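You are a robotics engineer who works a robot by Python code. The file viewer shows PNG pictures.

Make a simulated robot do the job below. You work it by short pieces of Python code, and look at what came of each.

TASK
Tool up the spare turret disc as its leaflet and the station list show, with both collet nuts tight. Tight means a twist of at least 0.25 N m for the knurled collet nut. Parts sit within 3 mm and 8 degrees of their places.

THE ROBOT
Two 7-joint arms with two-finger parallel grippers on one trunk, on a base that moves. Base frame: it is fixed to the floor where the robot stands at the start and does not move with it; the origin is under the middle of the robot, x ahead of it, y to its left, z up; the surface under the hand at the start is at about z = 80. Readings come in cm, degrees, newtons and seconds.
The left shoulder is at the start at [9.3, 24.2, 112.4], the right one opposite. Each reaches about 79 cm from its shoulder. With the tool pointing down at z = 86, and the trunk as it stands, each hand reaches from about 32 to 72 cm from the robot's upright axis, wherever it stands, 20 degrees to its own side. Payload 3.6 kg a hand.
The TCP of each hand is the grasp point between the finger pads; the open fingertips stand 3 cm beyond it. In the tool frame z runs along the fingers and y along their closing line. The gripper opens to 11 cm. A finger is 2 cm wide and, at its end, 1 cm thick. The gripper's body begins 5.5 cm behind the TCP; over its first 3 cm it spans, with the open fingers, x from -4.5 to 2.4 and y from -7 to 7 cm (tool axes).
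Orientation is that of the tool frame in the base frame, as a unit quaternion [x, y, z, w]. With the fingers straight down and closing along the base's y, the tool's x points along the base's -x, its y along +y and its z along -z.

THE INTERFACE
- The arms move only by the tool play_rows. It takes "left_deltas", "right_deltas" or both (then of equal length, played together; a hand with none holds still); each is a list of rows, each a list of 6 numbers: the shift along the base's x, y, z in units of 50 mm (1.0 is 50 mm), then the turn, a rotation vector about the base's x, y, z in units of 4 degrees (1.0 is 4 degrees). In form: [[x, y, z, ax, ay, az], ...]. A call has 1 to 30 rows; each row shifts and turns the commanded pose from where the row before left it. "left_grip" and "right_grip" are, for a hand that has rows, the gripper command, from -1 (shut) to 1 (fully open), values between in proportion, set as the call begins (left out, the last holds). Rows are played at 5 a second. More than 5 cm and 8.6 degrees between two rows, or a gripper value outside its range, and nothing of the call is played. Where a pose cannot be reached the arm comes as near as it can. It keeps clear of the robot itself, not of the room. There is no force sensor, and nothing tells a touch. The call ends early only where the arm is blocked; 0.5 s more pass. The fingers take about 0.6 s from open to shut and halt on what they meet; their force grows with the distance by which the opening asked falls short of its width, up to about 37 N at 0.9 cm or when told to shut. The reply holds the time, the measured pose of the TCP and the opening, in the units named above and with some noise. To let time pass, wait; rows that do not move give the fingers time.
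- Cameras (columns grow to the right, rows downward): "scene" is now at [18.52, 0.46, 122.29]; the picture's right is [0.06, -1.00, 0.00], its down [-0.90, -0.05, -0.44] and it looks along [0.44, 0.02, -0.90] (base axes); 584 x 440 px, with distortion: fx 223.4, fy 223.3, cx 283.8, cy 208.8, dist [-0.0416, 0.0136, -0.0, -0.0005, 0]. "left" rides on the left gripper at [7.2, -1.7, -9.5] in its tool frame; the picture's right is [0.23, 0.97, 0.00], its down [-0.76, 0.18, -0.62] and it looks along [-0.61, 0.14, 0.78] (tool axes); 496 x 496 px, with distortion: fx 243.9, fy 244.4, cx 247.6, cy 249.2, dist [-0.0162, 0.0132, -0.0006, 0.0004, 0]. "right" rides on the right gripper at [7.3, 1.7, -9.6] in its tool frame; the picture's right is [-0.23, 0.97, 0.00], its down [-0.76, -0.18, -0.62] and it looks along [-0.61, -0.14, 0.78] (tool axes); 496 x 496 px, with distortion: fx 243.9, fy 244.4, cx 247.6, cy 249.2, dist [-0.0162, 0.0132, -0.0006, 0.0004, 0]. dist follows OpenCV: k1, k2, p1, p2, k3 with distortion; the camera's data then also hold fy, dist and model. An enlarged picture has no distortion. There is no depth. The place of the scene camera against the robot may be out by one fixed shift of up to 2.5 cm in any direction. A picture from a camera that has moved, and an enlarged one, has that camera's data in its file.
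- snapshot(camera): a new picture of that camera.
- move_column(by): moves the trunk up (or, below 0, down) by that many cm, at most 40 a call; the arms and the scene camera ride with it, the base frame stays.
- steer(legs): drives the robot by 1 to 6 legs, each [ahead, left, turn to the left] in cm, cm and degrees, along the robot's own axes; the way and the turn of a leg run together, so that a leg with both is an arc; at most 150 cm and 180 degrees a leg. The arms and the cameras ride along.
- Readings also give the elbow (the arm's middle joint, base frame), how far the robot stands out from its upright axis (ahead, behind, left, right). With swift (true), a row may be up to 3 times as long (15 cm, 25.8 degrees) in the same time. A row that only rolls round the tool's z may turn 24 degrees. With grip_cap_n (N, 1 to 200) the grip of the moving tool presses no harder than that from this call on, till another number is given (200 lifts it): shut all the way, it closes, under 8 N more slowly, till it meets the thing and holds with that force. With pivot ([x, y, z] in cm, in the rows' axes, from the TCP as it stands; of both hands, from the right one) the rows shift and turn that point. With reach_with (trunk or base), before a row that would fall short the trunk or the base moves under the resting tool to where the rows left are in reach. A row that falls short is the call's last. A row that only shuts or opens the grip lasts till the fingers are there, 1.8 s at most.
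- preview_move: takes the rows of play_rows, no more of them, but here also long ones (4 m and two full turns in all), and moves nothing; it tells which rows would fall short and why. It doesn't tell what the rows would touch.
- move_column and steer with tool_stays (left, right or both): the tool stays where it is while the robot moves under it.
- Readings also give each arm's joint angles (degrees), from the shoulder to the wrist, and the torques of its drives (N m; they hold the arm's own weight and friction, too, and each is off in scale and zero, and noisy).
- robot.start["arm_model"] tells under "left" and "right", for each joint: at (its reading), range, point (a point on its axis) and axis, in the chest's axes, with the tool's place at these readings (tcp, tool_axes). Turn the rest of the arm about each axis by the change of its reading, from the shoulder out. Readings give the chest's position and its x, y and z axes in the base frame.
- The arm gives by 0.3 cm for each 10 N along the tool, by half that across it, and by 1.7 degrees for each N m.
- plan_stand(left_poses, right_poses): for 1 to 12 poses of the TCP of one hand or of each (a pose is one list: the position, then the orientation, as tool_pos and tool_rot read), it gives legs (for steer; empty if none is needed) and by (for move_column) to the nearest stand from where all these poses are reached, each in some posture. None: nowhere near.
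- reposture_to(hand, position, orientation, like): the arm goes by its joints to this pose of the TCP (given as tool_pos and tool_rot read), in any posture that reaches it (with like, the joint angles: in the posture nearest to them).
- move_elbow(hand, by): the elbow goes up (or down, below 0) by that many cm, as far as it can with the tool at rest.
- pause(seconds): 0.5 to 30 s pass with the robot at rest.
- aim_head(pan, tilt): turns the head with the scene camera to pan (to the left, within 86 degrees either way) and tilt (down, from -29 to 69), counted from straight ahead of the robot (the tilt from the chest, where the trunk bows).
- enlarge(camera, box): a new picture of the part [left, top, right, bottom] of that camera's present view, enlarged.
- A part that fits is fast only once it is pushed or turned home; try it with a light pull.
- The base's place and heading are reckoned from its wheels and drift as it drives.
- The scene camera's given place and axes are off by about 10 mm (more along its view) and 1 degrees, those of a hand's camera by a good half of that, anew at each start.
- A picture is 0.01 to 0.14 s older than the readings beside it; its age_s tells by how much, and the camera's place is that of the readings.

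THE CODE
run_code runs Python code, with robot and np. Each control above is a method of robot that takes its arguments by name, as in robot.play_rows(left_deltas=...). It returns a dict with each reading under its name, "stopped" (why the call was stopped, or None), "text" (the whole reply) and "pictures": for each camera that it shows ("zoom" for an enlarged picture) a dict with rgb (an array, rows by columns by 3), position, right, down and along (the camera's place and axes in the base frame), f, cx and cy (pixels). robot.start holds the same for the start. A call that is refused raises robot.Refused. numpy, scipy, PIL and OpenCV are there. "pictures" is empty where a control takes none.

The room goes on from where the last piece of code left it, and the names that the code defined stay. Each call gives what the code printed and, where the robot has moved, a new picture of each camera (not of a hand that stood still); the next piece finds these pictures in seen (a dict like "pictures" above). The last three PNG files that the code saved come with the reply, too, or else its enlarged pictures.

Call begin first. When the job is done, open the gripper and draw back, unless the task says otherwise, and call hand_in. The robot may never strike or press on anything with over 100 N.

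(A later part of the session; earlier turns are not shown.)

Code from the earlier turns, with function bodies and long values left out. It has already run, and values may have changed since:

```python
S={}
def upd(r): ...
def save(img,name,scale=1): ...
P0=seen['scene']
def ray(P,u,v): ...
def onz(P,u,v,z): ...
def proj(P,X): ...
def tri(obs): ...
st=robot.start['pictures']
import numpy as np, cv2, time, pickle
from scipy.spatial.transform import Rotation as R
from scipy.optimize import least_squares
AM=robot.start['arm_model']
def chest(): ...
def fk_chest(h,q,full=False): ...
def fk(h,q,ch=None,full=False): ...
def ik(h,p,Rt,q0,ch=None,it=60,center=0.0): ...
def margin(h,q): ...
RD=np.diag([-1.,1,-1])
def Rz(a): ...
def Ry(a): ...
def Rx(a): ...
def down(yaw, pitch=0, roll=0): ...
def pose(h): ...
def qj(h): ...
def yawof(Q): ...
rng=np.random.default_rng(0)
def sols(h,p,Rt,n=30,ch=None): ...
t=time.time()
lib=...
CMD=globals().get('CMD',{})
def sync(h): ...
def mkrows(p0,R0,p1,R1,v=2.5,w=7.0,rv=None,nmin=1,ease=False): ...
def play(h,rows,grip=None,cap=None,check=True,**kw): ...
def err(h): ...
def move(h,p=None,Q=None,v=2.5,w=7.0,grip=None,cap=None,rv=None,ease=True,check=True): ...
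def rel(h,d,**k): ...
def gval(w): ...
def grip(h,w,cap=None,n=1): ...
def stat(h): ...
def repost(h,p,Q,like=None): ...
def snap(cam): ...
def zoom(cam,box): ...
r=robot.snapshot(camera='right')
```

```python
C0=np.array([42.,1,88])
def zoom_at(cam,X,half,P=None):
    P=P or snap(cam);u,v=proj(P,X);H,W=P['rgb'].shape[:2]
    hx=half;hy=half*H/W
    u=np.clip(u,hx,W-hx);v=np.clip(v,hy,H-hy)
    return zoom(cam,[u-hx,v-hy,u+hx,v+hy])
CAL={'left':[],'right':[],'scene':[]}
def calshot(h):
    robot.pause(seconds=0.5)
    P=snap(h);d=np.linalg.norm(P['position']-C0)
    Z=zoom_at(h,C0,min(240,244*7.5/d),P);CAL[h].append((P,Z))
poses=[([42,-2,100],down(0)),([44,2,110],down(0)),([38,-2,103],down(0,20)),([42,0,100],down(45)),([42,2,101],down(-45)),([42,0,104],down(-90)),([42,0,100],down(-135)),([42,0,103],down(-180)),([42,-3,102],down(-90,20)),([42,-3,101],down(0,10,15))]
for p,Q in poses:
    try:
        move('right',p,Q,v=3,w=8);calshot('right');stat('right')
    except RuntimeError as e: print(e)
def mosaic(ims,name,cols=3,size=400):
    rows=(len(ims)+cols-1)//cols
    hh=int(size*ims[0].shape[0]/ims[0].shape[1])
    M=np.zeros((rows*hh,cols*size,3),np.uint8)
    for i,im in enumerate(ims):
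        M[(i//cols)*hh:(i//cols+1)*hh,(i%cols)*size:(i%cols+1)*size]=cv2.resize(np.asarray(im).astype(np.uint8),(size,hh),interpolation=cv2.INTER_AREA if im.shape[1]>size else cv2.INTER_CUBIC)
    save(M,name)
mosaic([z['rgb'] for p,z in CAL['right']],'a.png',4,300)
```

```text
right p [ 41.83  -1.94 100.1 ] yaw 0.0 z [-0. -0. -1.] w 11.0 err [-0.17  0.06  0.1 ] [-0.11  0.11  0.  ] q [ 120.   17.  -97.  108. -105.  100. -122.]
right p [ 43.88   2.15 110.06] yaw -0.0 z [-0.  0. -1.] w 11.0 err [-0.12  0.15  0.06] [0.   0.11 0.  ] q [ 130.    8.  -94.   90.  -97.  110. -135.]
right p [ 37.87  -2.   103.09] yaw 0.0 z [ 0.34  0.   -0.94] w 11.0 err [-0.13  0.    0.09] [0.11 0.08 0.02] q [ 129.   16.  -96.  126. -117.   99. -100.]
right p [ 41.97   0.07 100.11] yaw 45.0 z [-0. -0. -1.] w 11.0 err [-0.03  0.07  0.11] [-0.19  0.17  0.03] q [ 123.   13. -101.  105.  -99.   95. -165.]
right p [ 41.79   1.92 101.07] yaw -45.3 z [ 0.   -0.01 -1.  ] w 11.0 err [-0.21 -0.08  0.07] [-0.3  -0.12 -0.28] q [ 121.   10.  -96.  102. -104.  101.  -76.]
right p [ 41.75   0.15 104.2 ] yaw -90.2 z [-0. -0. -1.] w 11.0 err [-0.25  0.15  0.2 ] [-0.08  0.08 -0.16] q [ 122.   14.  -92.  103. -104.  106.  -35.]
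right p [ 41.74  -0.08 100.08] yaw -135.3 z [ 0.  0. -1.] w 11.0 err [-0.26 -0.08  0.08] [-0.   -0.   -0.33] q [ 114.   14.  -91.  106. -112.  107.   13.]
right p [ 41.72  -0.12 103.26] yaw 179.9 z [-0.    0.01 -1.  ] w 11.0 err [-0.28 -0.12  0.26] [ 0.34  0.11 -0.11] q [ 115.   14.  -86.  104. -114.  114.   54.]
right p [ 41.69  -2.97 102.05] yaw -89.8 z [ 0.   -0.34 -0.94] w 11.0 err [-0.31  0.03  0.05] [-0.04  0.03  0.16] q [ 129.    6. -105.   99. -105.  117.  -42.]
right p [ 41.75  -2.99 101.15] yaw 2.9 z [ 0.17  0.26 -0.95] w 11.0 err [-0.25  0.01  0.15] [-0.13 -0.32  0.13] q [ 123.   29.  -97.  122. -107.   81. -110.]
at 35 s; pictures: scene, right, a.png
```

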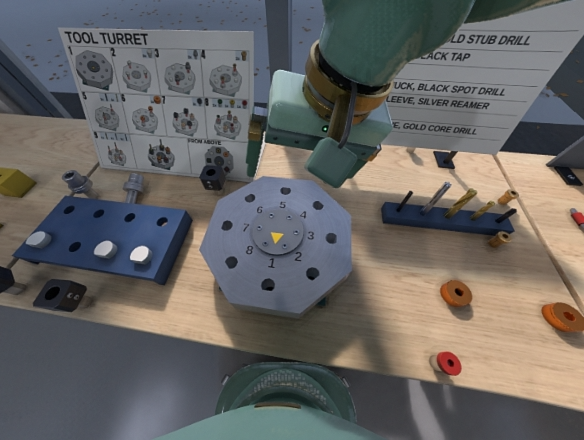

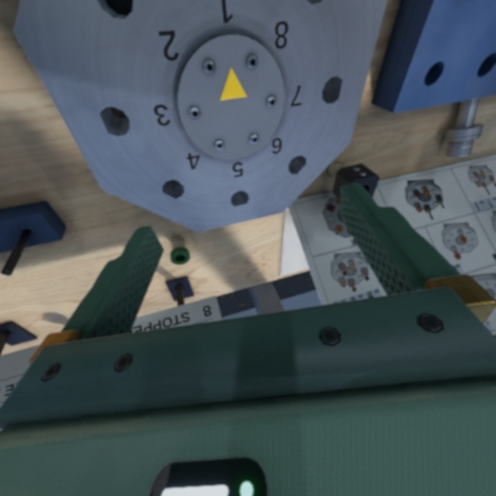

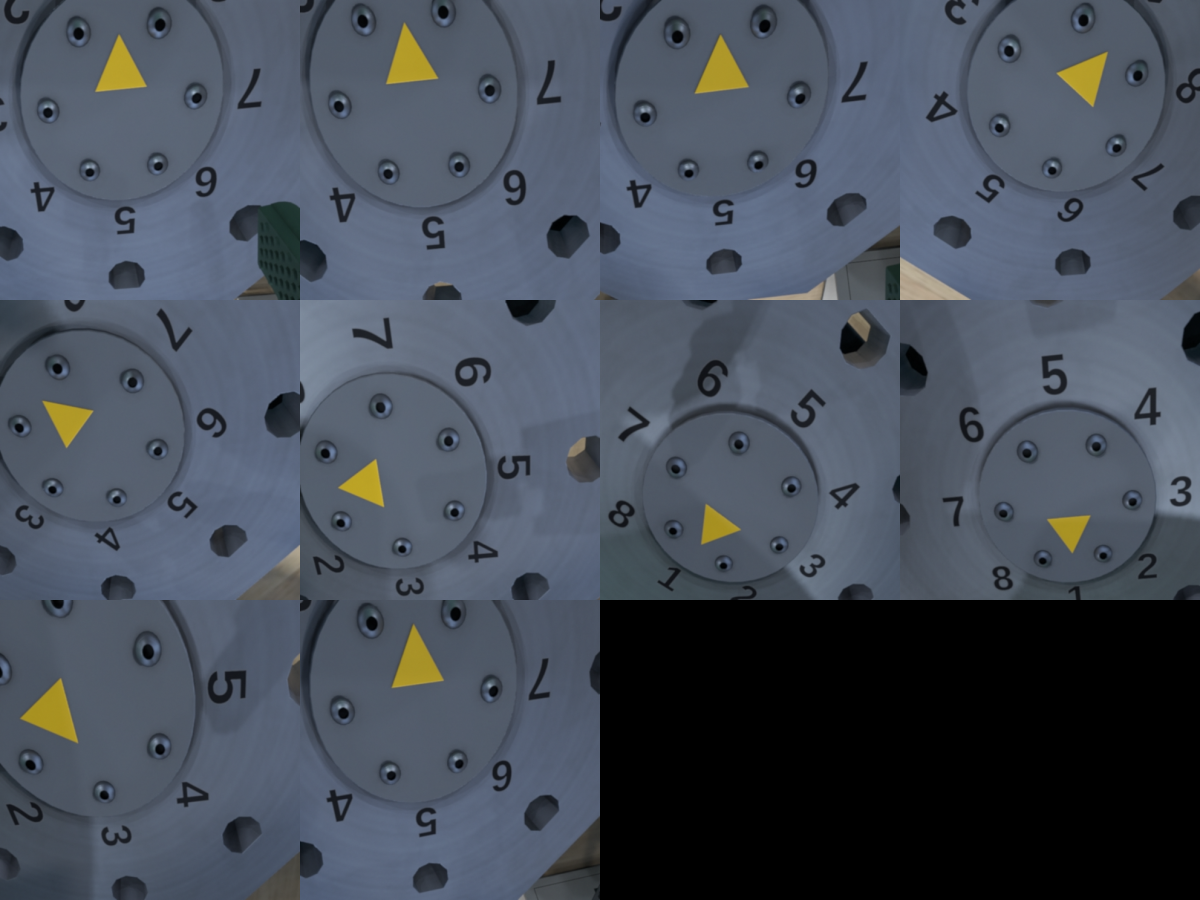

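```python
move('right',[40,-30,106],down(-45),v=3,w=8);stat('right')
print(robot.preview_move(left_deltas=mkrows(*CMD['left'],[42,12,105],down(0)))['text'])
r=move('left',[42,12,105],down(0));stat('left');print(r['text'])
```

```text
right p [ 39.82 -29.97 106.12] yaw -44.8 z [ 0. -0. -1.] w 11.0 err [-0.18  0.03  0.12] [-0.09 -0.21  0.18] q [ 142.   67. -109.  124. -108.  119. -120.]
every row is in reach
left p [ 42.08  12.35 105.15] yaw 0.0 z [ 0.01  0.   -1.  ] w 11.0 err [0.08 0.35 0.15] [ 0.11 -0.34 -0.  ] q [ 142.   33. -113.  116.  147.  -92.  101.]
time_s: 41.1
left_tool_pos: [42.08, 12.35, 105.15]
left_tool_rot: [0.0, 1.0, 0.001, 0.003]
left_width: 11.0
left_joint angles: [141.5, 32.7, -113.0, 116.5, 147.0, -91.9, 101.0]
left_joint torques: [12.56, 0.68, 6.55, -3.23, 0.1, 0.07, 0.02]
left_elbow: [31.45, 38.93, 129.34]
right_tool_pos: [39.62, -30.06, 106.09]
right_tool_rot: [0.381, 0.925, -0.001, 0.002]
right_width: 11.0
right_joint angles: [141.4, 67.4, -109.3, 124.2, -108.6, 118.8, -120.0]
right_joint torques: [12.21, -6.05, 4.38, -1.22, -0.05, 0.11, 0.04]
right_elbow: [21.16, -51.82, 120.89]
left joints allow a turn about the tool's z of: [320.0, -100.0]
trunk travel left (down, up): [-24.1, 52.2]
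robot x, y, heading: [-0.08, -0.03, 0.0]
stands out: [47.3, 27.0, 45.8, 58.9]
chest position: [7.49, -0.08, 112.75]
chest axes: [[0.9785, 0.0, -0.2062], [0.0, 1.0, 0.0001], [0.2062, -0.0001, 0.9785]]
head pan, tilt: [0.0, 55.1]
at 41 s; pictures: scene, right, left
```

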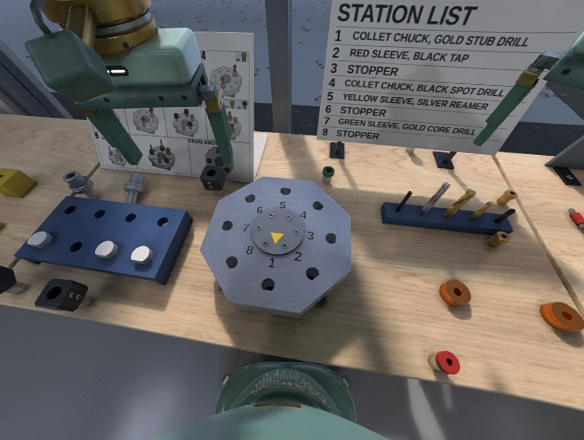

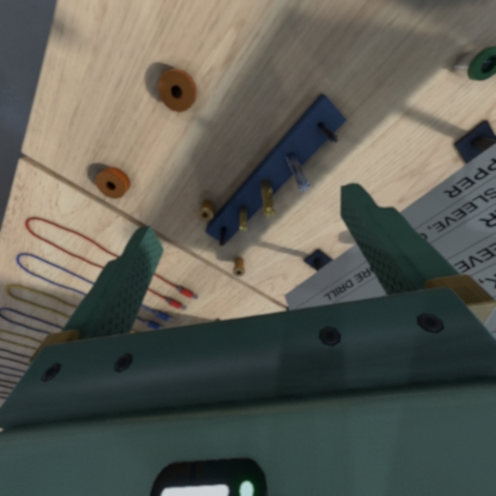

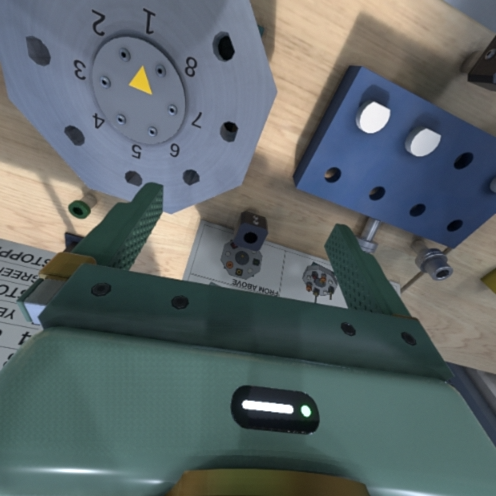

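```python
poses=[([42,3,100],down(0)),([44,0,110],down(0)),([38,3,103],down(0,20)),([42,0,100],down(-45)),([42,0,101],down(45)),([42,0,104],down(90)),([42,0,100],down(135)),([42,0,103],down(180)),([42,3,102],down(90,20)),([42,3,101],down(0,10,-15))]
for p,Q in poses:
    try:
        move('left',p,Q,v=3,w=8);calshot('left');stat('left')
    except RuntimeError as e: print(e)
mosaic([z['rgb'] for p,z in CAL['left']],'a.png',4,300)
```

```text
left p [ 41.87   3.24 100.01] yaw 0.0 z [ 0.01  0.   -1.  ] w 11.0 err [-0.13  0.24  0.01] [ 0.23 -0.34 -0.  ] q [ 134.   16. -112.  110.  140.  -83.  107.]
left p [ 44.1    0.06 110.47] yaw 0.0 z [ 0.01  0.   -1.  ] w 11.0 err [0.1  0.06 0.47] [ 0.11 -0.34 -0.  ] q [ 142.   10. -107.   93.  159.  -98.  104.]
left p [ 37.82   3.16 103.21] yaw 0.2 z [ 0.34  0.   -0.94] w 11.0 err [-0.18  0.16  0.21] [ 0.07 -0.15  0.25] q [ 149.   14. -111.  128.  124.  -75.  128.]
left p [ 42.05   0.14 100.04] yaw -44.8 z [-0. -0. -1.] w 11.0 err [0.05 0.14 0.04] [-0.21  0.09  0.23] q [ 127.   13. -104.  105.  139.  -91.   69.]
left p [ 41.99   0.14 101.17] yaw 45.0 z [-0. -0. -1.] w 11.0 err [-0.01  0.14  0.17] [-0.09  0.21  0.03] q [ 144.    7. -120.  105.  150.  -73.  142.]
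left p [ 42.13   0.34 104.01] yaw 89.7 z [ 0. -0. -1.] w 11.0 err [0.13 0.34 0.01] [-0.08 -0.24 -0.32] q [ 155.    2. -129.  103.  164.  -68.  173.]
PREVIEW: left hand would fall short: row 1, 2, 3, 4, 5, 6, 7 (row 1: joint 5, 7 at its end (1 is at the shoulder); short by 0.1 cm and 3.0 degrees; another posture of the arm reaches the last pose; with reach_with the robot looks for a place from which the rows are in reach)
PREVIEW: left hand would fall short: row 1, 2, 3, 4, 5, 6, 7, 8, 9, 10, 11, 12, 13 (row 1: joint 5, 7 at its end (1 is at the shoulder); short by 0.2 cm and 3.0 degrees; another posture of the arm reaches the last pose; with reach_with the robot looks for a place from which the rows are in reach)
PREVIEW: left hand would fall short: row 2, 3 (row 2: joint 5, 7 at its end (1 is at the shoulder); short by 0.4 cm and 3.0 degrees; another posture of the arm reaches the last pose; with reach_with the robot looks for a place from which the rows are in reach)
left p [ 42.05   3.05 101.33] yaw -2.8 z [ 0.17 -0.26 -0.95] w 11.0 err [0.05 0.05 0.33] [ 0.01 -0.19 -0.05] q [ 136.   26. -111.  122.  121.  -65.  108.]
at 60 s; pictures: scene, left, a.png
```

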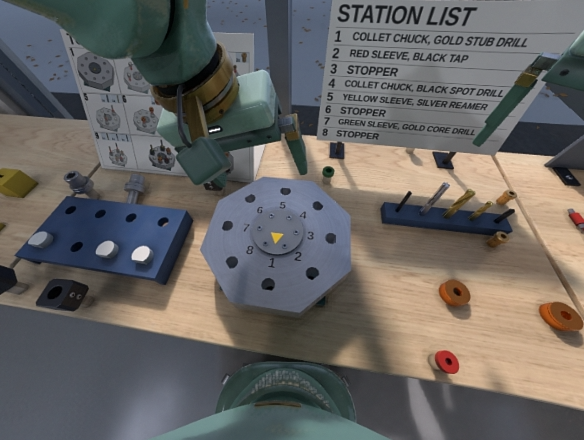

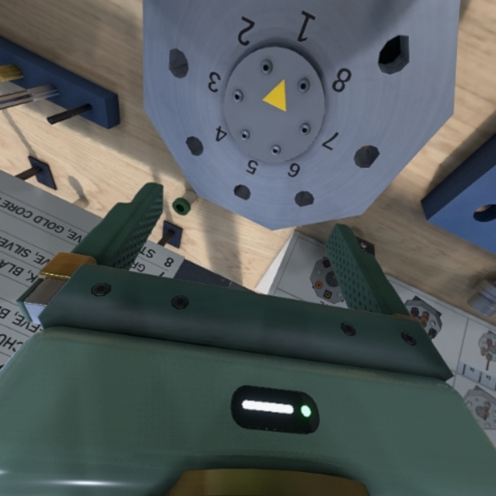

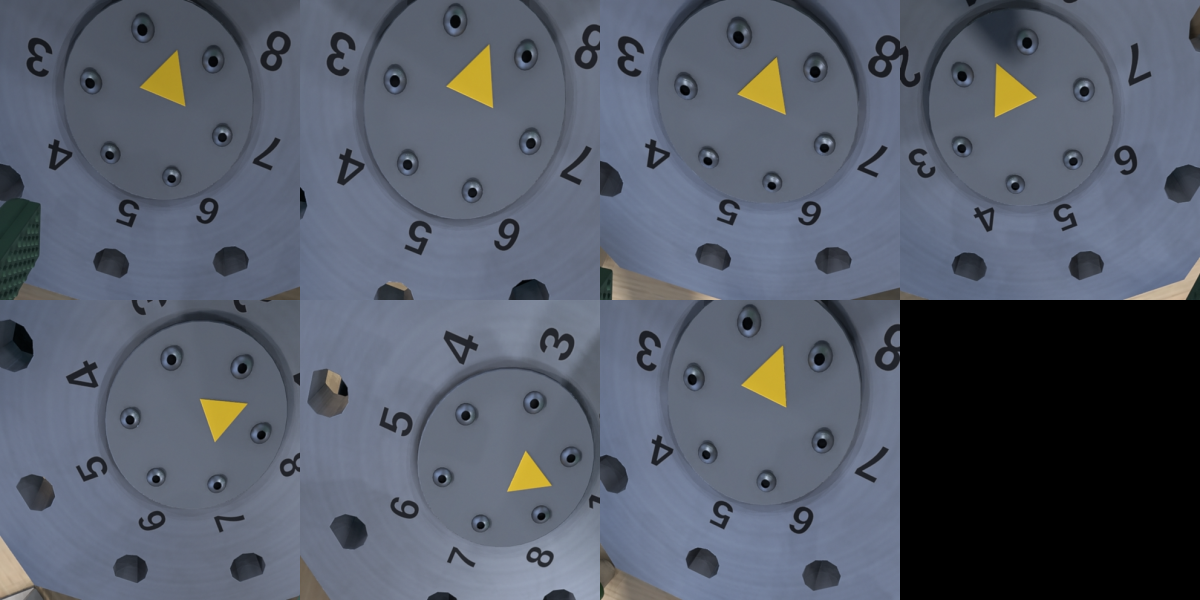

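```python
poses=[([42,2,103],down(-90)),([42,0,100],down(-135)),([42,2,104],down(-180)),([42,6,102],down(-90,20))]
for p,Q in poses:
    try:
        move('left',p,Q,v=3,w=8);calshot('left');stat('left')
    except RuntimeError as e: print(e)
move('left',[42,32,104],down(-45),v=3,w=8);stat('left')
calshot('scene')
def tri_verts(Z):
    im=Z['rgb'].astype(float);s=cv2.GaussianBlur((im[...,0]+im[...,1])/2-im[...,2],(0,0),0.7)
    m=(s>50).astype(np.uint8);n,lab,stt,cen=cv2.connectedComponentsWithStats(m)
    best=None
    for i in range(1,n):
        if stt[i,4]<300: continue
        if np.median(s[lab==i])>85 and (best is None or stt[i,4]>stt[best,4]): best=i
    hi=np.median(s[lab==best]);ring=cv2.dilate((lab==best).astype(np.uint8),np.ones((15,15),np.uint8))>0
    lo=np.median(s[ring&(lab!=best)]);m=((s>(hi+lo)/2)&ring).astype(np.uint8)
    c=max(cv2.findContours(m,cv2.RETR_EXTERNAL,cv2.CHAIN_APPROX_NONE)[0],key=len).reshape(-1,2).astype(np.float32)
    T=cv2.minEnclosingTriangle(c.reshape(-1,1,2))[1].reshape(3,2);L=[]
    for i in range(3):
        a,b=T[i],T[(i+1)%3];d=(b-a)/np.linalg.norm(b-a);nn=np.array([-d[1],d[0]]);t=(c-a)@d/np.linalg.norm(b-a)
        k=(np.abs((c-a)@nn)<3)&(t>.15)&(t<.85);vx,vy,x0,y0=cv2.fitLine(c[k],cv2.DIST_L2,0,.01,.01).ravel()
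        nn=np.array([-vy,vx]);nn*=np.sign(nn@(np.array([x0,y0])-T.mean(0)));L.append(np.r_[nn,-(nn@[x0,y0]+.5)])
    V=np.array([np.cross(L[i],L[(i+1)%3]) for i in range(3)]);V=V[:,:2]/V[:,2:]
    W=np.array([onz(Z,*v,88.5) for v in V]);i0=np.argmin(W[:,0]);rest=[i for i in range(3) if i!=i0];rest.sort(key=lambda i:W[i,1])
    return V[[i0]+rest],W[[i0]+rest]
for h in CAL:
    for P,Z in CAL[h]:
        Z['V'],W=tri_verts(Z);print(h,W[:,:2].ravel())
```

```text
left p [ 42.05   2.15 103.32] yaw -90.0 z [ 0. -0. -1.] w 11.0 err [0.05 0.15 0.32] [-0.24 -0.08 -0.  ] q [ 124.   18.  -96.  107.  142. -102.   28.]
left p [ 42.     0.12 100.21] yaw -135.1 z [-0.  0. -1.] w 11.0 err [0.   0.12 0.21] [ 0.06  0.15 -0.08] q [ 112.   14.  -89.  105.  137. -111.   -8.]
left p [ 41.91   2.15 104.24] yaw 179.9 z [-0. -0. -1.] w 11.0 err [-0.09  0.15  0.24] [-0.11  0.23 -0.11] q [ 110.   17.  -78.  106.  146. -126.  -44.]
left p [ 42.05   6.49 102.13] yaw -89.9 z [ 0.   -0.34 -0.94] w 11.0 err [0.05 0.49 0.13] [-0.03 -0.15  0.11] q [110.  38. -84. 120. 130. -91.  20.]
left p [ 41.89  32.12 104.04] yaw -45.0 z [ 0.   -0.01 -1.  ] w 11.0 err [-0.11  0.12  0.04] [-0.3  -0.12 -0.03] q [ 129.   70. -100.  120.  148. -121.   47.]
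left [37.62  1.43 39.33  0.15 39.63  2.19]
left [37.99  1.52 39.73  0.21 40.02  2.3 ]
left [37.69  1.42 39.43  0.14 39.73  2.2 ]
left [37.64  0.97 39.33 -0.31 39.62  1.72]
left [37.17  1.32 38.87  0.03 39.16  2.08]
left [36.89  1.4  38.65  0.09 38.94  2.16]
left [37.74  1.33 39.46  0.06 39.74  2.1 ]
left [37.6   0.46 39.31 -0.85 39.6   1.21]
left [37.29  0.41 38.98 -0.88 39.29  1.17]
left [36.66  0.55 38.4  -0.75 38.71  1.33]
left [37.46  0.59 39.2  -0.74 39.48  1.36]
right [37.09  0.4  38.89 -0.95 39.2   1.2 ]
right [37.1   0.42 38.91 -0.94 39.21  1.23]
right [36.88  0.42 38.69 -0.94 38.99  1.22]
right [37.12  0.62 38.93 -0.74 39.22  1.41]
right [36.7   0.54 38.52 -0.81 38.82  1.35]
right [36.56  0.74 38.38 -0.62 38.69  1.55]
right [36.69  0.81 38.52 -0.54 38.82  1.62]
right [36.86  1.13 38.68 -0.22 38.97  1.94]
right [36.64  0.95 38.47 -0.42 38.77  1.74]
right [36.97  0.31 38.76 -1.03 39.06  1.11]
scene [37.16  1.5  39.1   0.04 39.42  2.33]
at 75 s; pictures: scene, left, 135_zoom.png, 140_zoom.png, 145_zoom.png
```

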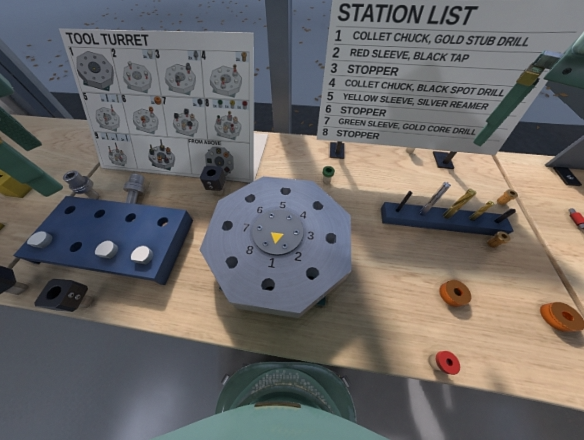

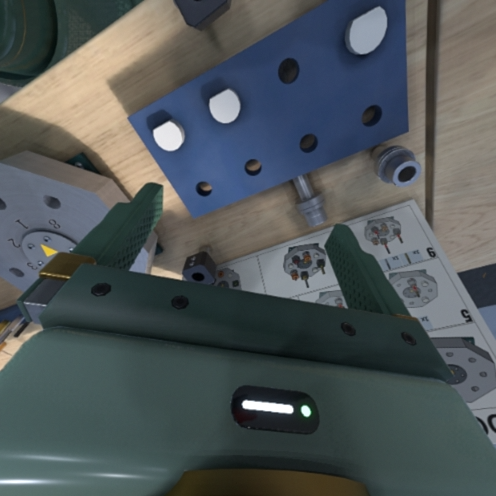

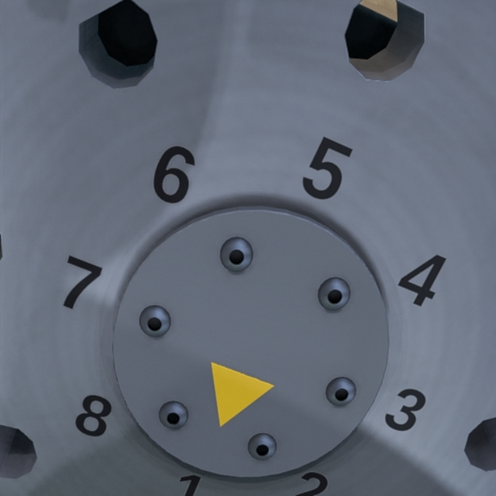

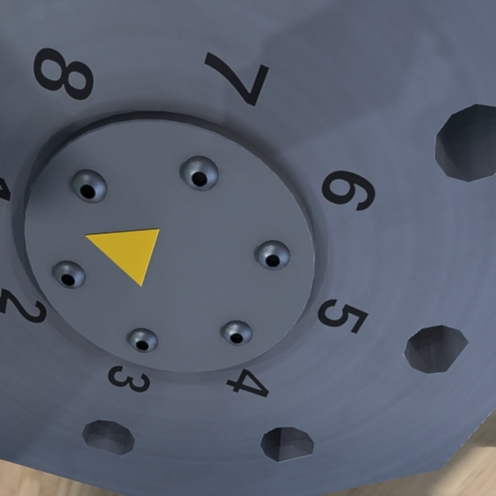

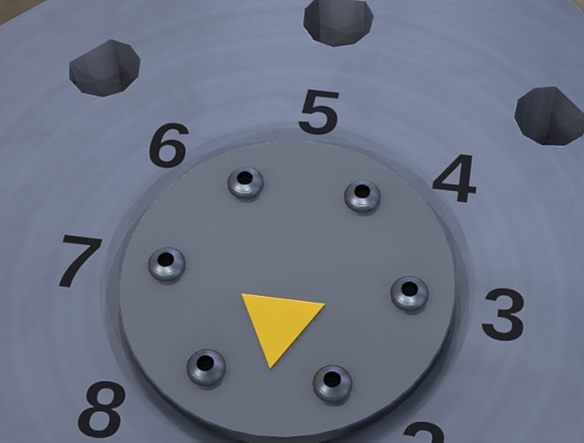

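```python
CORR={'left':np.zeros(6),'right':np.zeros(6),'scene':np.zeros(6)}
def cor(P,c=None):
    c=CORR[P['cam']] if c is None else c
    Rn=np.stack([P['right'],P['down'],P['along']],1).astype(float)
    U,_,Vt=np.linalg.svd(Rn);Rn=U@Vt
    Rt=Rn@R.from_rotvec(np.radians(c[3:6])).as_matrix()
    Q=dict(P);Q['position']=np.array(P['position'])+Rn@c[:3];Q['right'],Q['down'],Q['along']=Rt.T
    return Q
def ba(obs,X0,cams=('left','right'),prior=True):
    names=list(X0);idx={n:i for i,n in enumerate(names)}
    x0=np.r_[np.concatenate([CORR[c] for c in cams]),np.concatenate([X0[n] for n in names])]
    def res(x):
        cs={c:x[6*i:6*i+6] for i,c in enumerate(cams)};X=x[6*len(cams):].reshape(-1,3);out=[]
        for P,d in obs:
            Q=cor(P,cs.get(P['cam'],CORR[P['cam']]));ks=list(d);XX=X[[idx[k] for k in ks]]
            e=(np.atleast_2d(proj(Q,XX))-np.array([d[k] for k in ks]))/P['f']*np.linalg.norm(XX-Q['position'],axis=1)[:,None]
            out.append(e.ravel())
        out.append(x[:6*len(cams)]*0.02)
        return np.concatenate(out)
    s=least_squares(res,x0,loss='soft_l1',f_scale=0.08)
    for i,c in enumerate(cams):CORR[c]=s.x[6*i:6*i+6]
    print('rms',np.sqrt(np.mean(s.fun**2)),{c:CORR[c] for c in cams})
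    return dict(zip(names,s.x[6*len(cams):].reshape(-1,3))),s
obs=[(Z,{'t%d'%i:Z['V'][i] for i in range(3)}) for h in('left','right') for P,Z in CAL[h]]
X,s=ba(obs,{'t0':[37.2,.8,88.5],'t1':[39,-.5,88.5],'t2':[39.3,1.5,88.5]});print(X)
print(s.fun[:-12].reshape(-1,6))
def rect(P,c,half,z,res=0.02,yaw=0):
    # top view: image up = +x, left = +y
    n=int(2*half/res);g=(np.arange(n)-(n-1)/2)*res
    a,b=np.meshgrid(g,g);L=np.stack([-b.ravel(),-a.ravel(),np.zeros(n*n)],1)@Rz(yaw).T+np.array([c[0],c[1],z])
    uv=proj(cor(P),L).reshape(n,n,2).astype(np.float32)
    return cv2.remap(np.asarray(P['rgb']).astype(np.uint8),uv[...,0],uv[...,1],cv2.INTER_CUBIC)
zt=np.mean([X[k][2] for k in X])
mosaic([rect(P,(40,1),16,zt-.6,0.08) for h in('left','right') for P,Z in CAL[h][:8]],'a.png',4,300)
```

```text
rms 0.07559830220708112 {'left': array([-0.18,  0.5 , -1.3 ,  1.39,  0.32, -1.49]), 'right': array([ 0.21, -0.15,  0.31,  0.57,  0.22,  0.16])}
{'t0': array([36.94,  0.8 , 88.06]), 't1': array([38.78, -0.55, 88.05]), 't2': array([39.06,  1.63, 88.05])}
[[-0.   -0.12 -0.01 -0.16 -0.04 -0.13]
 [-0.08  0.01 -0.08 -0.04 -0.11  0.  ]
 [ 0.07 -0.13  0.05 -0.17  0.04 -0.13]
 [-0.01  0.19 -0.03  0.16 -0.04  0.21]
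 [-0.12  0.15 -0.1   0.12 -0.13  0.12]
 [ 0.05  0.03  0.1   0.02  0.08 -0.  ]
 [-0.01  0.   -0.01 -0.04 -0.04 -0.02]
 [ 0.03 -0.1   0.01 -0.08  0.04 -0.07]
 [ 0.    0.   -0.    0.02  0.03  0.03]
 [-0.02  0.02 -0.02  0.04  0.02  0.02]
 [ 0.18  0.03  0.13  0.04  0.16  0.06]
 [ 0.04 -0.15  0.05 -0.1   0.08 -0.14]
 [-0.04 -0.01 -0.01  0.02 -0.   -0.02]
 [ 0.02 -0.03  0.04 -0.    0.05 -0.04]
 [-0.09  0.08 -0.09  0.11 -0.06  0.11]
 [ 0.03  0.06  0.05  0.05  0.03  0.03]
 [ 0.03  0.04  0.04  0.02  0.02  0.02]
 [-0.19 -0.05 -0.18 -0.07 -0.21 -0.07]
 [-0.02  0.02 -0.03 -0.01 -0.05  0.01]
 [ 0.02  0.1   0.01  0.05 -0.02  0.04]
 [ 0.02 -0.07  0.02 -0.03  0.05 -0.06]]
at 75 s; pictures: a.png
```

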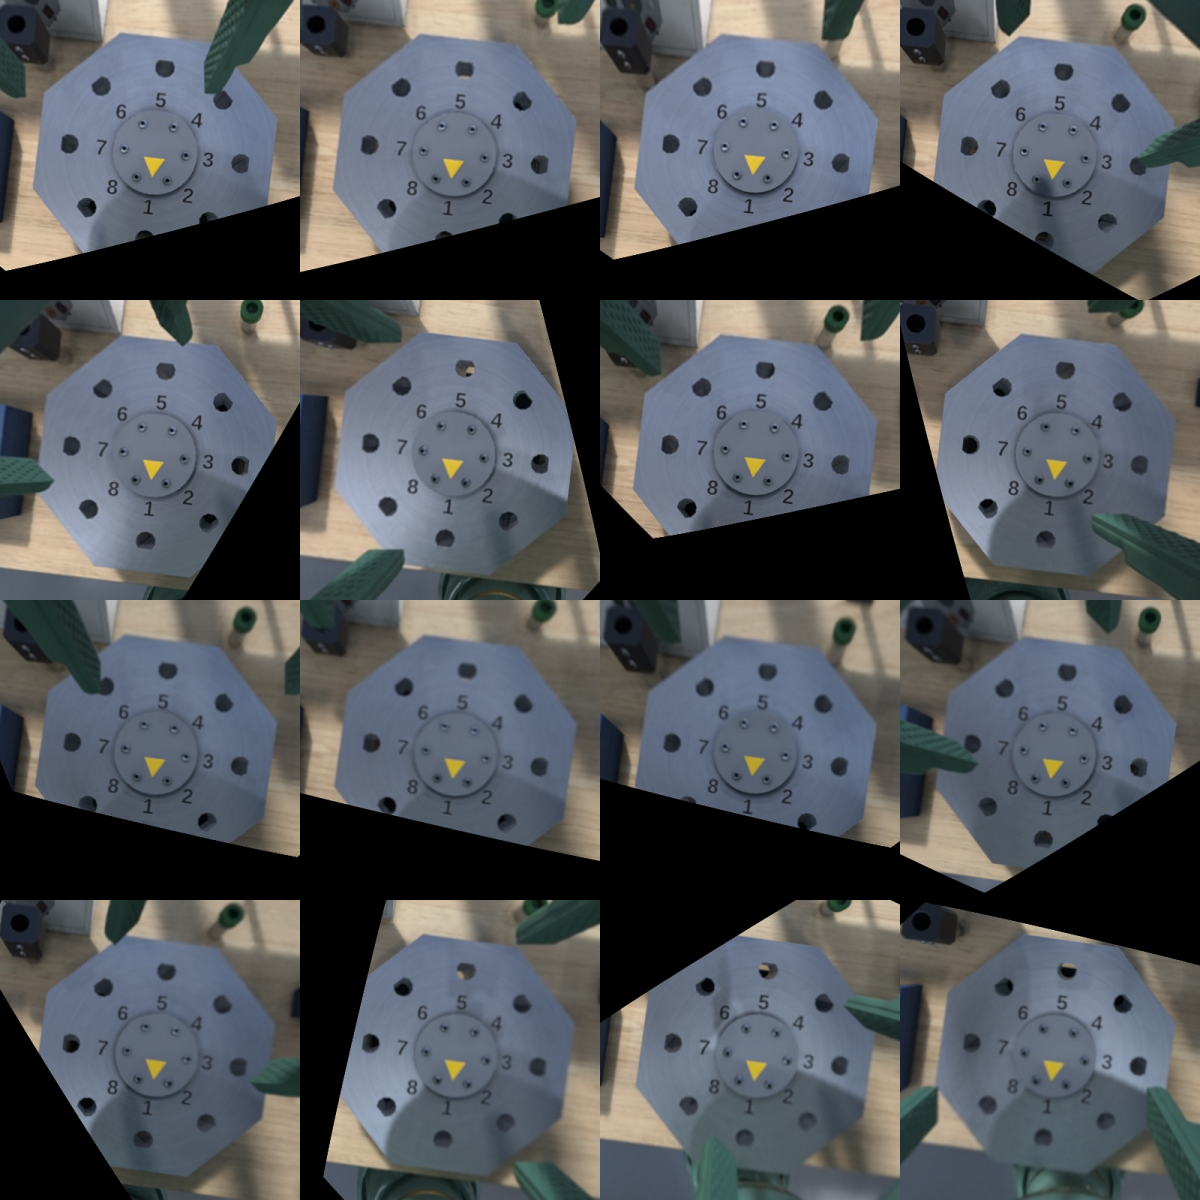

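```python
for i in range(4):
    P=snap('left');print(P['position'],np.array(P['along'])*100,P['age_s'])
Zc=CAL['left'][8][1]
zd=87.45
def unrect(c,half,z,res,px,py,yaw=0):
    n=int(2*half/res);a=(px-(n-1)/2)*res;b=(py-(n-1)/2)*res
    return np.array([-b,-a,0])@Rz(yaw).T+np.array([c[0],c[1],z])
cen=np.array([39.6,0.45]);a1=173.0
def blob(P,c,z,half,kind,res=0.02):
    im=rect(P,c,half,z,res).astype(float)
    if (im.sum(2)==0).mean()>0.0: return None
    g=im[...,2];n=len(g);yy,xx=np.mgrid[:n,:n];rr=np.hypot(xx-n/2,yy-n/2)*res
    if ((im[...,1]-im[...,2])>4).mean()>0.02 and kind!='hole':return None
    if kind=='hole':
        bg=np.median(g[(rr>1.25)&(rr<1.45)])
        if np.abs(g[(rr>1.3)&(rr<1.45)]-bg).max()>0.2*bg:return None
        lo=np.percentile(g[rr<0.7],85) if ((im[...,0]-im[...,2])[rr<1]>0).mean()<0.02 else 0.5*bg
        m=(g<(bg+min(lo,0.75*bg))/2)|(im[...,0]-im[...,2]>-3)
    else:
        bg=np.percentile(g,70);lo=np.percentile(g,1);m=g<(bg+lo)/2
    m=(m&(rr<half)).astype(np.uint8);k,lab,stt,ce=cv2.connectedComponentsWithStats(m)
    if k<2:return None
    i=1+np.argmax(stt[1:,4]-1e5*(np.hypot(*(ce[1:]-n/2).T)*res>0.55));mm=(lab==i).astype(np.uint8)
    if kind=='hole':
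        c_=cv2.convexHull(np.argwhere(mm)[:,::-1].astype(np.int32));mm=np.zeros_like(mm);cv2.fillConvexPoly(mm,c_,1)
    py,px=np.argwhere(mm).mean(0)
    return unrect(c,half,z,res,px,py),mm.sum()*res*res
def feats(P,kinds,cen,a1,zd):
    d={};info=[]
    for k in range(8):
        a=np.radians(a1+45*k);e=np.array([np.cos(a),np.sin(a)])
        for kind,r_,half in(('hole',9.15,1.5),('dig',5.7,1.0)):
            if kind not in kinds:continue
            b=blob(P,cen+e*r_,zd,half,kind)
            if b is None:continue
            if kind=='hole' and not 2.1<b[1]<3.2:continue
            d[kind+str(k+1)]=proj(cor(P),b[0]);info.append((kind+str(k+1),b[0][:2].round(2),round(b[1],2)))
    return d,info
for P,Z in CAL['left'][5:6]+CAL['right'][6:8]:
    print(feats(P,('hole','dig'),cen,a1,zd)[1]);print(feats(Z,('hole','dig'),cen,a1,zd)[1])
```

```text
[ 35.7   36.24 113.6 ] [ 53.15 -33.23 -77.92] 0.03
[ 35.7   36.24 113.6 ] [ 53.15 -33.23 -77.92] 0.03
[ 35.7   36.24 113.6 ] [ 53.15 -33.23 -77.92] 0.03
[ 35.7   36.24 113.6 ] [ 53.15 -33.23 -77.92] 0.03
[('hole1', array([30.56,  1.51]), np.float64(3.11)), ('dig1', array([33.89,  1.14]), np.float64(0.57)), ('hole2', array([32.44, -5.15]), np.float64(3.08)), ('dig2', array([35.09, -3.05]), np.float64(0.62)), ('dig3', array([38.92, -5.24]), np.float64(0.64)), ('hole4', array([45.21, -6.73]), np.float64(2.71)), ('dig4', array([43.12, -4.05]), np.float64(0.69)), ('dig5', array([45.3 , -0.16]), np.float64(0.75)), ('hole6', array([46.79,  6.11]), np.float64(3.07)), ('dig6', array([44.09,  4.07]), np.float64(0.8)), ('hole7', array([40.71,  9.48]), np.float64(3.03)), ('dig7', array([40.49,  6.08]), np.float64(0.56)), ('hole8', array([34.  ,  7.59]), np.float64(2.99)), ('dig8', array([36.1 ,  4.95]), np.float64(0.96))]
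[('dig3', array([38.88, -5.22]), np.float64(0.78)), ('dig4', array([43.09, -4.03]), np.float64(0.81)), ('dig5', array([45.27, -0.13]), np.float64(0.86)), ('hole6', array([46.75,  6.13]), np.float64(3.14)), ('dig6', array([44.05,  4.08]), np.float64(0.85)), ('dig7', array([40.44,  6.13]), np.float64(0.58)), ('dig8', array([36.05,  4.98]), np.float64(0.93))]
[('hole1', array([30.64,  1.55]), np.float64(3.09)), ('dig1', array([34.  ,  1.06]), np.float64(0.51)), ('hole2', array([32.44, -5.1 ]), np.float64(2.94)), ('dig2', array([35.09, -3.04]), np.float64(0.7)), ('hole3', array([38.32, -8.58]), np.float64(2.84)), ('dig3', array([38.75, -5.33]), np.float64(0.78)), ('dig4', array([42.9 , -4.24]), np.float64(0.71)), ('dig5', array([45.1 , -0.46]), np.float64(0.74)), ('dig6', array([43.97,  3.78]), np.float64(0.69)), ('hole7', array([40.75,  9.23]), np.float64(3.07)), ('dig7', array([40.42,  5.85]), np.float64(0.49)), ('hole8', array([34.06,  7.48]), np.float64(3.05)), ('dig8', array([36.09,  4.77]), np.float64(0.97))]
[('dig1', array([33.86,  1.04]), np.float64(0.57)), ('dig3', array([38.72, -5.36]), np.float64(0.69)), ('dig4', array([42.88, -4.28]), np.float64(0.73)), ('dig5', array([45.1 , -0.49]), np.float64(0.8)), ('dig6', array([43.96,  3.71]), np.float64(0.76))]
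[('hole1', array([30.69,  1.71]), np.float64(3.08)), ('dig1', array([34.02,  1.25]), np.float64(0.6)), ('hole2', array([32.43, -4.94]), np.float64(3.1)), ('dig2', array([35.15, -2.87]), np.float64(0.77)), ('hole3', array([38.27, -8.44]), np.float64(2.88)), ('dig3', array([38.71, -5.16]), np.float64(0.77)), ('dig4', array([42.84, -4.07]), np.float64(0.71)), ('hole5', array([48.41, -0.83]), np.float64(2.96)), ('dig5', array([45.05, -0.3 ]), np.float64(0.79)), ('hole6', array([46.68,  5.86]), np.float64(2.97)), ('dig6', array([43.95,  3.91]), np.float64(0.81)), ('hole7', array([40.77,  9.35]), np.float64(2.98)), ('dig7', array([40.45,  5.98]), np.float64(0.54)), ('hole8', array([34.15,  7.63]), np.float64(2.98)), ('dig8', array([36.13,  4.94]), np.float64(1.04))]
[('dig2', array([34.96, -2.93]), np.float64(0.66)), ('dig4', array([42.82, -4.11]), np.float64(0.75)), ('dig5', array([45.03, -0.33]), np.float64(0.82)), ('dig6', array([43.91,  3.87]), np.float64(0.78)), ('dig7', array([40.4 ,  5.97]), np.float64(0.53)), ('dig8', array([36.08,  4.93]), np.float64(0.83))]
at 75 s; pictures: none, as the robot has not moved
```

```python
def feats(P,kinds,cen,a1,zd):
    d={};info=[]
    for k in range(8):
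        a=np.radians(a1+45*k);e=np.array([np.cos(a),np.sin(a)])
        for kind,r_,half in(('hole',9.1,1.5),('dig',5.7,1.0)):
            if kind not in kinds:continue
            b=blob(P,cen+e*r_,zd,half,kind)
            if b is None:continue
            if kind=='hole' and not 2.6<b[1]<3.5:continue
            d[kind+str(k+1)]=proj(cor(P),b[0]);info.append((kind+str(k+1),b[0][:2].round(2),round(b[1],2)))
    return d,info
obs=[];X0={k:X[k] for k in('t0','t1','t2')}
for h in('left','right'):
    for P,Z in CAL[h]:
        P['F']=feats(P,('hole','dig'),cen,a1,zd)[0];Z['F']=feats(Z,('hole','dig'),cen,a1,zd)[0]
        Z['F'].update({'t%d'%i:Z['V'][i] for i in range(3)})
        for I in(P,Z):
            if I['F']:obs.append((I,I['F']))
            for k in I['F']:X0.setdefault(k,onz(cor(I),*I['F'][k],zd))
# wide vs zoom convention
dd=[]
for h in('left','right'):
    for P,Z in CAL[h]:
        for k in Z['F']:
            if k in P['F']: dd.append(P['F'][k]-proj(P,onz(Z,*Z['F'][k],87)))
    print(h,np.median(dd,0),np.std(dd,0));dd=[]
X,s=ba(obs,X0)
for k in sorted(X):print(k,X[k])
for I,d in obs:
    Q=cor(I);e=np.array([onz(Q,*d[k],X[k][2])-X[k] for k in d])[:,:2];print(I['cam'],len(d),e.mean(0),e.std(0))
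```

```text
left [-0.26 -0.3 ] [0.13 0.12]
right [-0.28 -0.42] [0.28 0.26]
rms 0.08575252268843672 {'left': array([-0.09,  0.46, -1.33,  1.38, -0.14, -0.69]), 'right': array([ 0.03, -0.23,  0.03,  0.28,  0.69,  0.28])}
dig1 [33.74  1.26 87.26]
dig2 [34.91 -2.96 87.29]
dig3 [38.69 -5.22 87.34]
dig4 [42.91 -4.1  87.33]
dig5 [45.14 -0.25 87.32]
dig6 [43.99  4.   87.35]
dig7 [40.41  6.11 87.36]
dig8 [36.01  5.04 87.36]
hole1 [30.4   1.73 87.2 ]
hole2 [32.21 -5.06 87.2 ]
hole3 [38.24 -8.61 87.26]
hole4 [45.02 -6.8  87.22]
hole5 [48.52 -0.71 87.38]
hole6 [46.76  6.04 87.29]
hole7 [40.72  9.54 87.29]
hole8 [33.85  7.81 87.13]
t0 [36.89  0.85 87.92]
t1 [38.74 -0.52 87.91]
t2 [39.04  1.68 87.91]
left 12 [0.07 0.03] [0.03 0.06]
left 10 [0.1  0.06] [0.03 0.04]
left 13 [-0.03  0.13] [0.02 0.03]
left 7 [0.01 0.16] [0.02 0.02]
left 13 [ 0.12 -0.01] [0.05 0.03]
left 9 [0.13 0.02] [0.04 0.02]
left 10 [-0.1   0.13] [0.03 0.03]
left 8 [-0.08  0.15] [0.01 0.02]
left 13 [-0.11 -0.04] [0.02 0.02]
left 8 [-0.12 -0.02] [0.02 0.01]
left 15 [0.11 0.01] [0.04 0.02]
left 10 [0.09 0.03] [0.02 0.01]
left 13 [0.04 0.02] [0.02 0.05]
left 8 [0.06 0.05] [0.02 0.02]
left 13 [-0.03 -0.03] [0.01 0.03]
left 9 [ 0.01 -0.05] [0.02 0.01]
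left 11 [0.02 0.08] [0.02 0.03]
left 10 [0.02 0.04] [0.02 0.01]
left 15 [0.05 0.04] [0.02 0.02]
left 9 [0.02 0.  ] [0.01 0.02]
left 10 [-0.13  0.01] [0.02 0.04]
left 12 [-0.11 -0.01] [0.02 0.02]
right 12 [ 0.03 -0.07] [0.03 0.03]
right 7 [ 0.07 -0.07] [0.02 0.02]
right 12 [-0.03 -0.01] [0.03 0.03]
right 7 [0.02 0.01] [0.01 0.01]
right 9 [ 0.   -0.04] [0.02 0.02]
right 9 [ 0.03 -0.03] [0.03 0.01]
right 9 [-0.12 -0.03] [0.03 0.02]
right 8 [-0.12 -0.03] [0.01 0.01]
right 12 [-0.07 -0.03] [0.02 0.02]
right 8 [-0.04 -0.04] [0.02 0.01]
right 13 [0.02 0.01] [0.1  0.03]
right 7 [ 0.01 -0.03] [0.01 0.01]
right 13 [ 0.03 -0.2 ] [0.03 0.02]
right 8 [ 0.02 -0.24] [0.02 0.01]
right 15 [ 0.01 -0.07] [0.05 0.04]
right 9 [-0.04 -0.1 ] [0.02 0.02]
right 10 [0.   0.06] [0.03 0.03]
right 7 [0.01 0.05] [0.01 0.03]
right 10 [-0.04 -0.03] [0.03 0.03]
right 8 [-0.01 -0.04] [0.01 0.01]
at 75 s; pictures: none, as the robot has not moved
```

```python
for i in range(8):
    r=upd(robot.pause(seconds=0.5));P=snap('left');p,Q=pose('left')
    print(P['position'],np.array(P['along'])*100,p,S['left_tool_rot'],S['left_joint angles'],S['chest position'],S['robot x, y, heading'])
for h in('left','right'):
  for P,Z in CAL[h]:
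    print(P['S']['robot x, y, heading'],P['S']['chest position'],P['position']-Z['position'])
```

```text
[ 35.7   36.24 113.6 ] [ 53.14 -33.25 -77.92] [ 41.88  32.08 104.05] [0.384, 0.923, -0.001, 0.002] [129.2, 69.5, -100.5, 119.9, 147.5, -121.5, 47.3] [7.52, 0.1, 112.71] [-0.08, -0.03, 0.0]
[ 35.7   36.24 113.6 ] [ 53.13 -33.25 -77.92] [ 41.89  32.08 104.04] [0.384, 0.923, -0.001, 0.002] [129.2, 69.5, -100.5, 119.9, 147.5, -121.5, 47.3] [7.52, 0.1, 112.71] [-0.08, -0.03, 0.0]
[ 35.7   36.24 113.6 ] [ 53.13 -33.25 -77.92] [ 41.88  32.08 104.04] [0.384, 0.923, -0.001, 0.002] [129.2, 69.5, -100.5, 119.9, 147.5, -121.5, 47.3] [7.52, 0.1, 112.71] [-0.08, -0.03, 0.0]
[ 35.7   36.24 113.6 ] [ 53.13 -33.25 -77.92] [ 41.88  32.08 104.04] [0.384, 0.923, -0.001, 0.002] [129.2, 69.5, -100.5, 119.9, 147.5, -121.5, 47.3] [7.52, 0.1, 112.71] [-0.08, -0.03, 0.0]
[ 35.7   36.24 113.6 ] [ 53.13 -33.25 -77.92] [ 41.88  32.08 104.04] [0.384, 0.923, -0.001, 0.002] [129.2, 69.5, -100.5, 119.9, 147.5, -121.5, 47.3] [7.52, 0.1, 112.71] [-0.08, -0.03, 0.0]
[ 35.7   36.24 113.6 ] [ 53.13 -33.25 -77.92] [ 41.88  32.08 104.04] [0.384, 0.923, -0.001, 0.002] [129.2, 69.5, -100.5, 119.9, 147.5, -121.5, 47.3] [7.52, 0.1, 112.71] [-0.08, -0.03, 0.0]
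[ 35.7   36.24 113.6 ] [ 53.13 -33.25 -77.92] [ 41.88  32.08 104.04] [0.384, 0.923, -0.001, 0.002] [129.2, 69.5, -100.5, 119.9, 147.5, -121.5, 47.3] [7.52, 0.1, 112.71] [-0.08, -0.03, 0.0]
[ 35.7   36.24 113.6 ] [ 53.13 -33.25 -77.92] [ 41.88  32.08 104.04] [0.384, 0.923, -0.001, 0.002] [129.2, 69.5, -100.5, 119.9, 147.5, -121.5, 47.3] [7.52, 0.1, 112.71] [-0.08, -0.03, 0.0]
[-0.08, -0.03, 0.0] [7.5, -0.09, 112.75] [0. 0. 0.]
[-0.08, -0.03, 0.0] [7.49, -0.09, 112.75] [0. 0. 0.]
[-0.08, -0.03, 0.0] [7.5, -0.09, 112.75] [0. 0. 0.]
[-0.08, -0.03, 0.0] [7.51, -0.08, 112.75] [0. 0. 0.]
[-0.08, -0.03, 0.0] [7.37, -0.07, 112.85] [0. 0. 0.]
[-0.08, -0.03, 0.0] [7.51, -0.08, 112.82] [0. 0. 0.]
[-0.08, -0.03, 0.0] [7.4, 0.0, 112.83] [0. 0. 0.]
[-0.08, -0.03, 0.0] [7.39, 0.0, 112.83] [0. 0. 0.]
[-0.08, -0.03, 0.0] [7.41, -0.02, 112.83] [0. 0. 0.]
[-0.08, -0.03, 0.0] [7.51, 0.08, 112.69] [0. 0. 0.]
[-0.08, -0.03, 0.0] [7.52, 0.08, 112.72] [0. 0. 0.]
[-0.08, -0.03, 0.0] [7.32, 0.11, 113.27] [0. 0. 0.]
[-0.08, -0.03, 0.0] [7.32, 0.1, 113.27] [0. 0. 0.]
[-0.08, -0.03, 0.0] [7.31, 0.09, 113.27] [0. 0. 0.]
[-0.08, -0.03, 0.0] [7.32, 0.11, 113.27] [0. 0. 0.]
[-0.08, -0.03, 0.0] [7.47, 0.02, 112.83] [0. 0. 0.]
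[-0.08, -0.03, 0.0] [7.46, 0.02, 112.83] [0. 0. 0.]
[-0.08, -0.03, 0.0] [7.45, 0.02, 112.86] [0. 0. 0.]
[-0.08, -0.03, 0.0] [7.45, 0.03, 112.86] [0. 0. 0.]
[-0.08, -0.03, 0.0] [7.45, 0.02, 112.86] [0. 0. 0.]
[-0.08, -0.03, 0.0] [7.57, -0.02, 112.6] [0. 0. 0.]
at 79 s; pictures: scene
```

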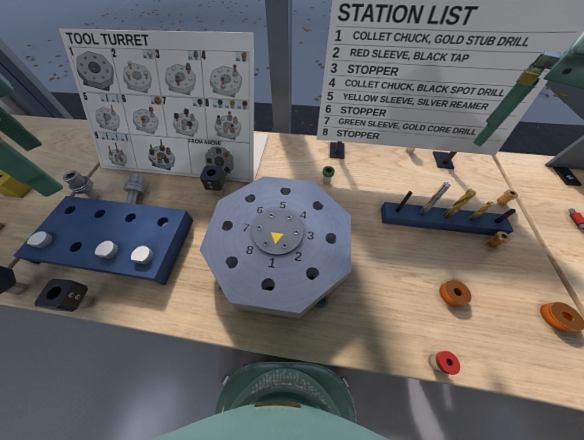

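```python
def jac_of(P):
    if 'J' not in P:
        s_=P['S'];h=P['cam'];ch=(np.array(s_['chest position']),np.array(s_['chest axes']).T)
        _,_,pts,axs=fk(h,np.array(s_[h+'_joint angles']),ch,True);P['J']=(pts,axs,np.array(s_[h+'_joint torques']))
    return P['J']
def cor2(P,c,dq,fs=0,pp=(0,0)):
    Q=cor(P,c);pts,axs,tq=jac_of(P)
    a=np.radians(dq)[:,None]*axs;w=a.sum(0);dp=np.cross(a,Q['position']-pts).sum(0)
    Rw=R.from_rotvec(w).as_matrix();Q['position']=Q['position']+dp
    for k in('right','down','along'):Q[k]=Rw@Q[k]
    Q['f']=P['f']*(1+fs);Q['fy']=P.get('fy',P['f'])*(1+fs)
    if 'dist' in P:Q['cx']=P['cx']-.3;Q['cy']=P['cy']-.3
    return Q
def ba2(use_dq,use_f,use_k=0):
    names=list(X);idx={n:i for i,n in enumerate(names)};cams=('left','right');N=15
    x0=np.r_[np.concatenate([np.r_[CORR[c],np.zeros(N-6)] for c in cams]),np.concatenate([X[n] for n in names])]
    def res(x):
        cs={c:x[N*i:N*i+N] for i,c in enumerate(cams)};XX_=x[2*N:].reshape(-1,3);out=[]
        for P,d in obs:
            c=cs[P['cam']];Q=cor2(P,c[:6],c[6:13]*use_dq+use_k*c[14]*0.01*jac_of(P)[2],c[13]*use_f*0.01);ks=list(d);XX=XX_[[idx[k] for k in ks]]
            out.append(((np.atleast_2d(proj(Q,XX))-np.array([d[k] for k in ks]))/P['f']*np.linalg.norm(XX-Q['position'],axis=1)[:,None]).ravel())
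        out.append(x[:2*N]*0.1)
        return np.concatenate(out)
    s=least_squares(res,x0,loss='soft_l1',f_scale=0.08)
    print(use_dq,use_f,use_k,'rms',np.sqrt(np.mean(s.fun[:-2*N]**2)));print(s.x[:N]);print(s.x[N:2*N]);XX=dict(zip(names,s.x[2*N:].reshape(-1,3)));print(XX['hole1'],XX['hole5'],XX['hole3'],XX['hole7'])
    return s,XX
ba2(0,1);s2,X2=ba2(1,0);ba2(1,1,1)
```

```text
0 1 0 rms 0.0844757649546177
[-0.07  0.39 -1.18  1.28 -0.22 -0.75  0.   -0.    0.    0.   -0.   -0.    0.   -0.77 -0.  ]
[ 0.03 -0.33  0.22  0.06  0.65  0.25 -0.   -0.    0.    0.   -0.   -0.    0.   -1.18 -0.  ]
[30.41  1.72 87.27] [48.53 -0.72 87.38] [38.24 -8.6  87.29] [40.71  9.54 87.33]
1 0 0 rms 0.0654429741769992
[-0.02  0.55 -1.14  1.5  -0.62  0.   -0.97  0.16  0.17  0.25 -0.04  0.25  1.2  -0.    0.  ]
[-0.02 -0.04  0.25  0.73  0.67  0.44 -0.5  -0.29  0.07  0.4  -0.16  0.22 -0.12  0.   -0.  ]
[30.03  1.55 87.19] [47.96 -0.75 86.97] [37.82 -8.6  87.17] [40.13  9.37 87.09]
1 1 1 rms 0.06438836304799922
[-0.02  0.5  -1.    1.37 -0.61  0.   -0.83  0.19  0.17  0.26 -0.06  0.3   1.21 -0.85 -0.38]
[-0.03 -0.1   0.41  0.55  0.7   0.43 -0.44 -0.31  0.04  0.39 -0.16  0.2  -0.14 -1.07  0.14]
[30.06  1.55 87.25] [48.   -0.74 87.03] [37.86 -8.59 87.23] [40.16  9.38 87.13]
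at 79 s; pictures: none, as the robot has not moved
```

```python
lib=r'''
def cor(P,c=None):
    if P.get('corrected'):return P
    c=CORR[P['cam']] if c is None else c
    Rn=np.stack([P['right'],P['down'],P['along']],1).astype(float)
    U,_,Vt=np.linalg.svd(Rn);Rn=U@Vt
    Rt=Rn@R.from_rotvec(np.radians(c[3:6])).as_matrix()
    Q=dict(P);Q['position']=np.array(P['position'])+Rn@c[:3];Q['right'],Q['down'],Q['along']=Rt.T
    if 'dist' in P:Q['cx']=P['cx']-.3;Q['cy']=P['cy']-.3
    Q['corrected']=True
    return Q
def zoom_at(cam,X,half,P=None,cm=None):
    P=P or snap(cam);u,v=proj(cor(P),np.array(X,float));H,W=P['rgb'].shape[:2]
    if cm: half=max(W/12,P['f']*cm/((np.array(X)-P['position'])@P['along']))
    hx=min(half,W/2);hy=hx*H/W
    u=np.clip(u,hx,W-hx);v=np.clip(v,hy,H-hy)
    return zoom(cam,[u-hx,v-hy,u+hx,v+hy])
def zc(cam,X,cm,P=None): return zoom_at(cam,X,None,P,cm)
def grid(img,step=50,scale=1):
    im=cv2.resize(np.asarray(img).astype(np.uint8),None,fx=scale,fy=scale,interpolation=cv2.INTER_CUBIC)
    for x in range(0,img.shape[1],step):
        cv2.line(im,(int(x*scale),0),(int(x*scale),8),(255,255,0),1);cv2.putText(im,str(x),(int(x*scale)+2,18),0,.35,(255,255,0),1)
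    for y in range(step,img.shape[0],step):
        cv2.line(im,(0,int(y*scale)),(8,int(y*scale)),(255,255,0),1);cv2.putText(im,str(y),(10,int(y*scale)+4),0,.35,(255,255,0),1)
    return im
def gam(img,g=0.6): return (255*(np.asarray(img)/255.)**g).astype(np.uint8)
'''
open('lib2.py','w').write(lib);exec(lib)
X,s=ba(obs,X)
H=np.array([X['hole%d'%(k+1)] for k in range(8)]);DC=H.mean(0);print(DC,np.linalg.norm(H-DC,axis=1),[(np.degrees(np.arctan2(*(H[k]-DC)[[1,0]]))-45*k)%360 for k in range(8)])
Pl=snap('left')
V1={}
for n,uv in dict(s1=(168,135),s2=(225,105),s3=(366,30),ch1=(398,167),ch2=(308,197),h1=(199,265)).items():
    V1[n]=zoom('left',[uv[0]-42,max(0,uv[1]-42),uv[0]+42,max(0,uv[1]-42)+84])
mosaic([V1[k]['rgb'] for k in V1],'a.png',3,496)
```

```text
rms 0.08486104348460542 {'left': array([-0.06,  0.45, -1.32,  1.43, -0.23, -0.73]), 'right': array([ 0.03, -0.25,  0.04,  0.3 ,  0.65,  0.26])}
[39.47  0.49 87.27] [9.14 9.13 9.18 9.16 9.14 9.16 9.14 9.2 ] [np.float64(172.26067845713538), np.float64(172.38369801984157), np.float64(172.2933099056433), np.float64(172.30014616150305), np.float64(172.43567975670547), np.float64(172.24497031615684), np.float64(172.15849375672354), np.float64(172.55603063701716)]
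at 79 s; pictures: a.png
```

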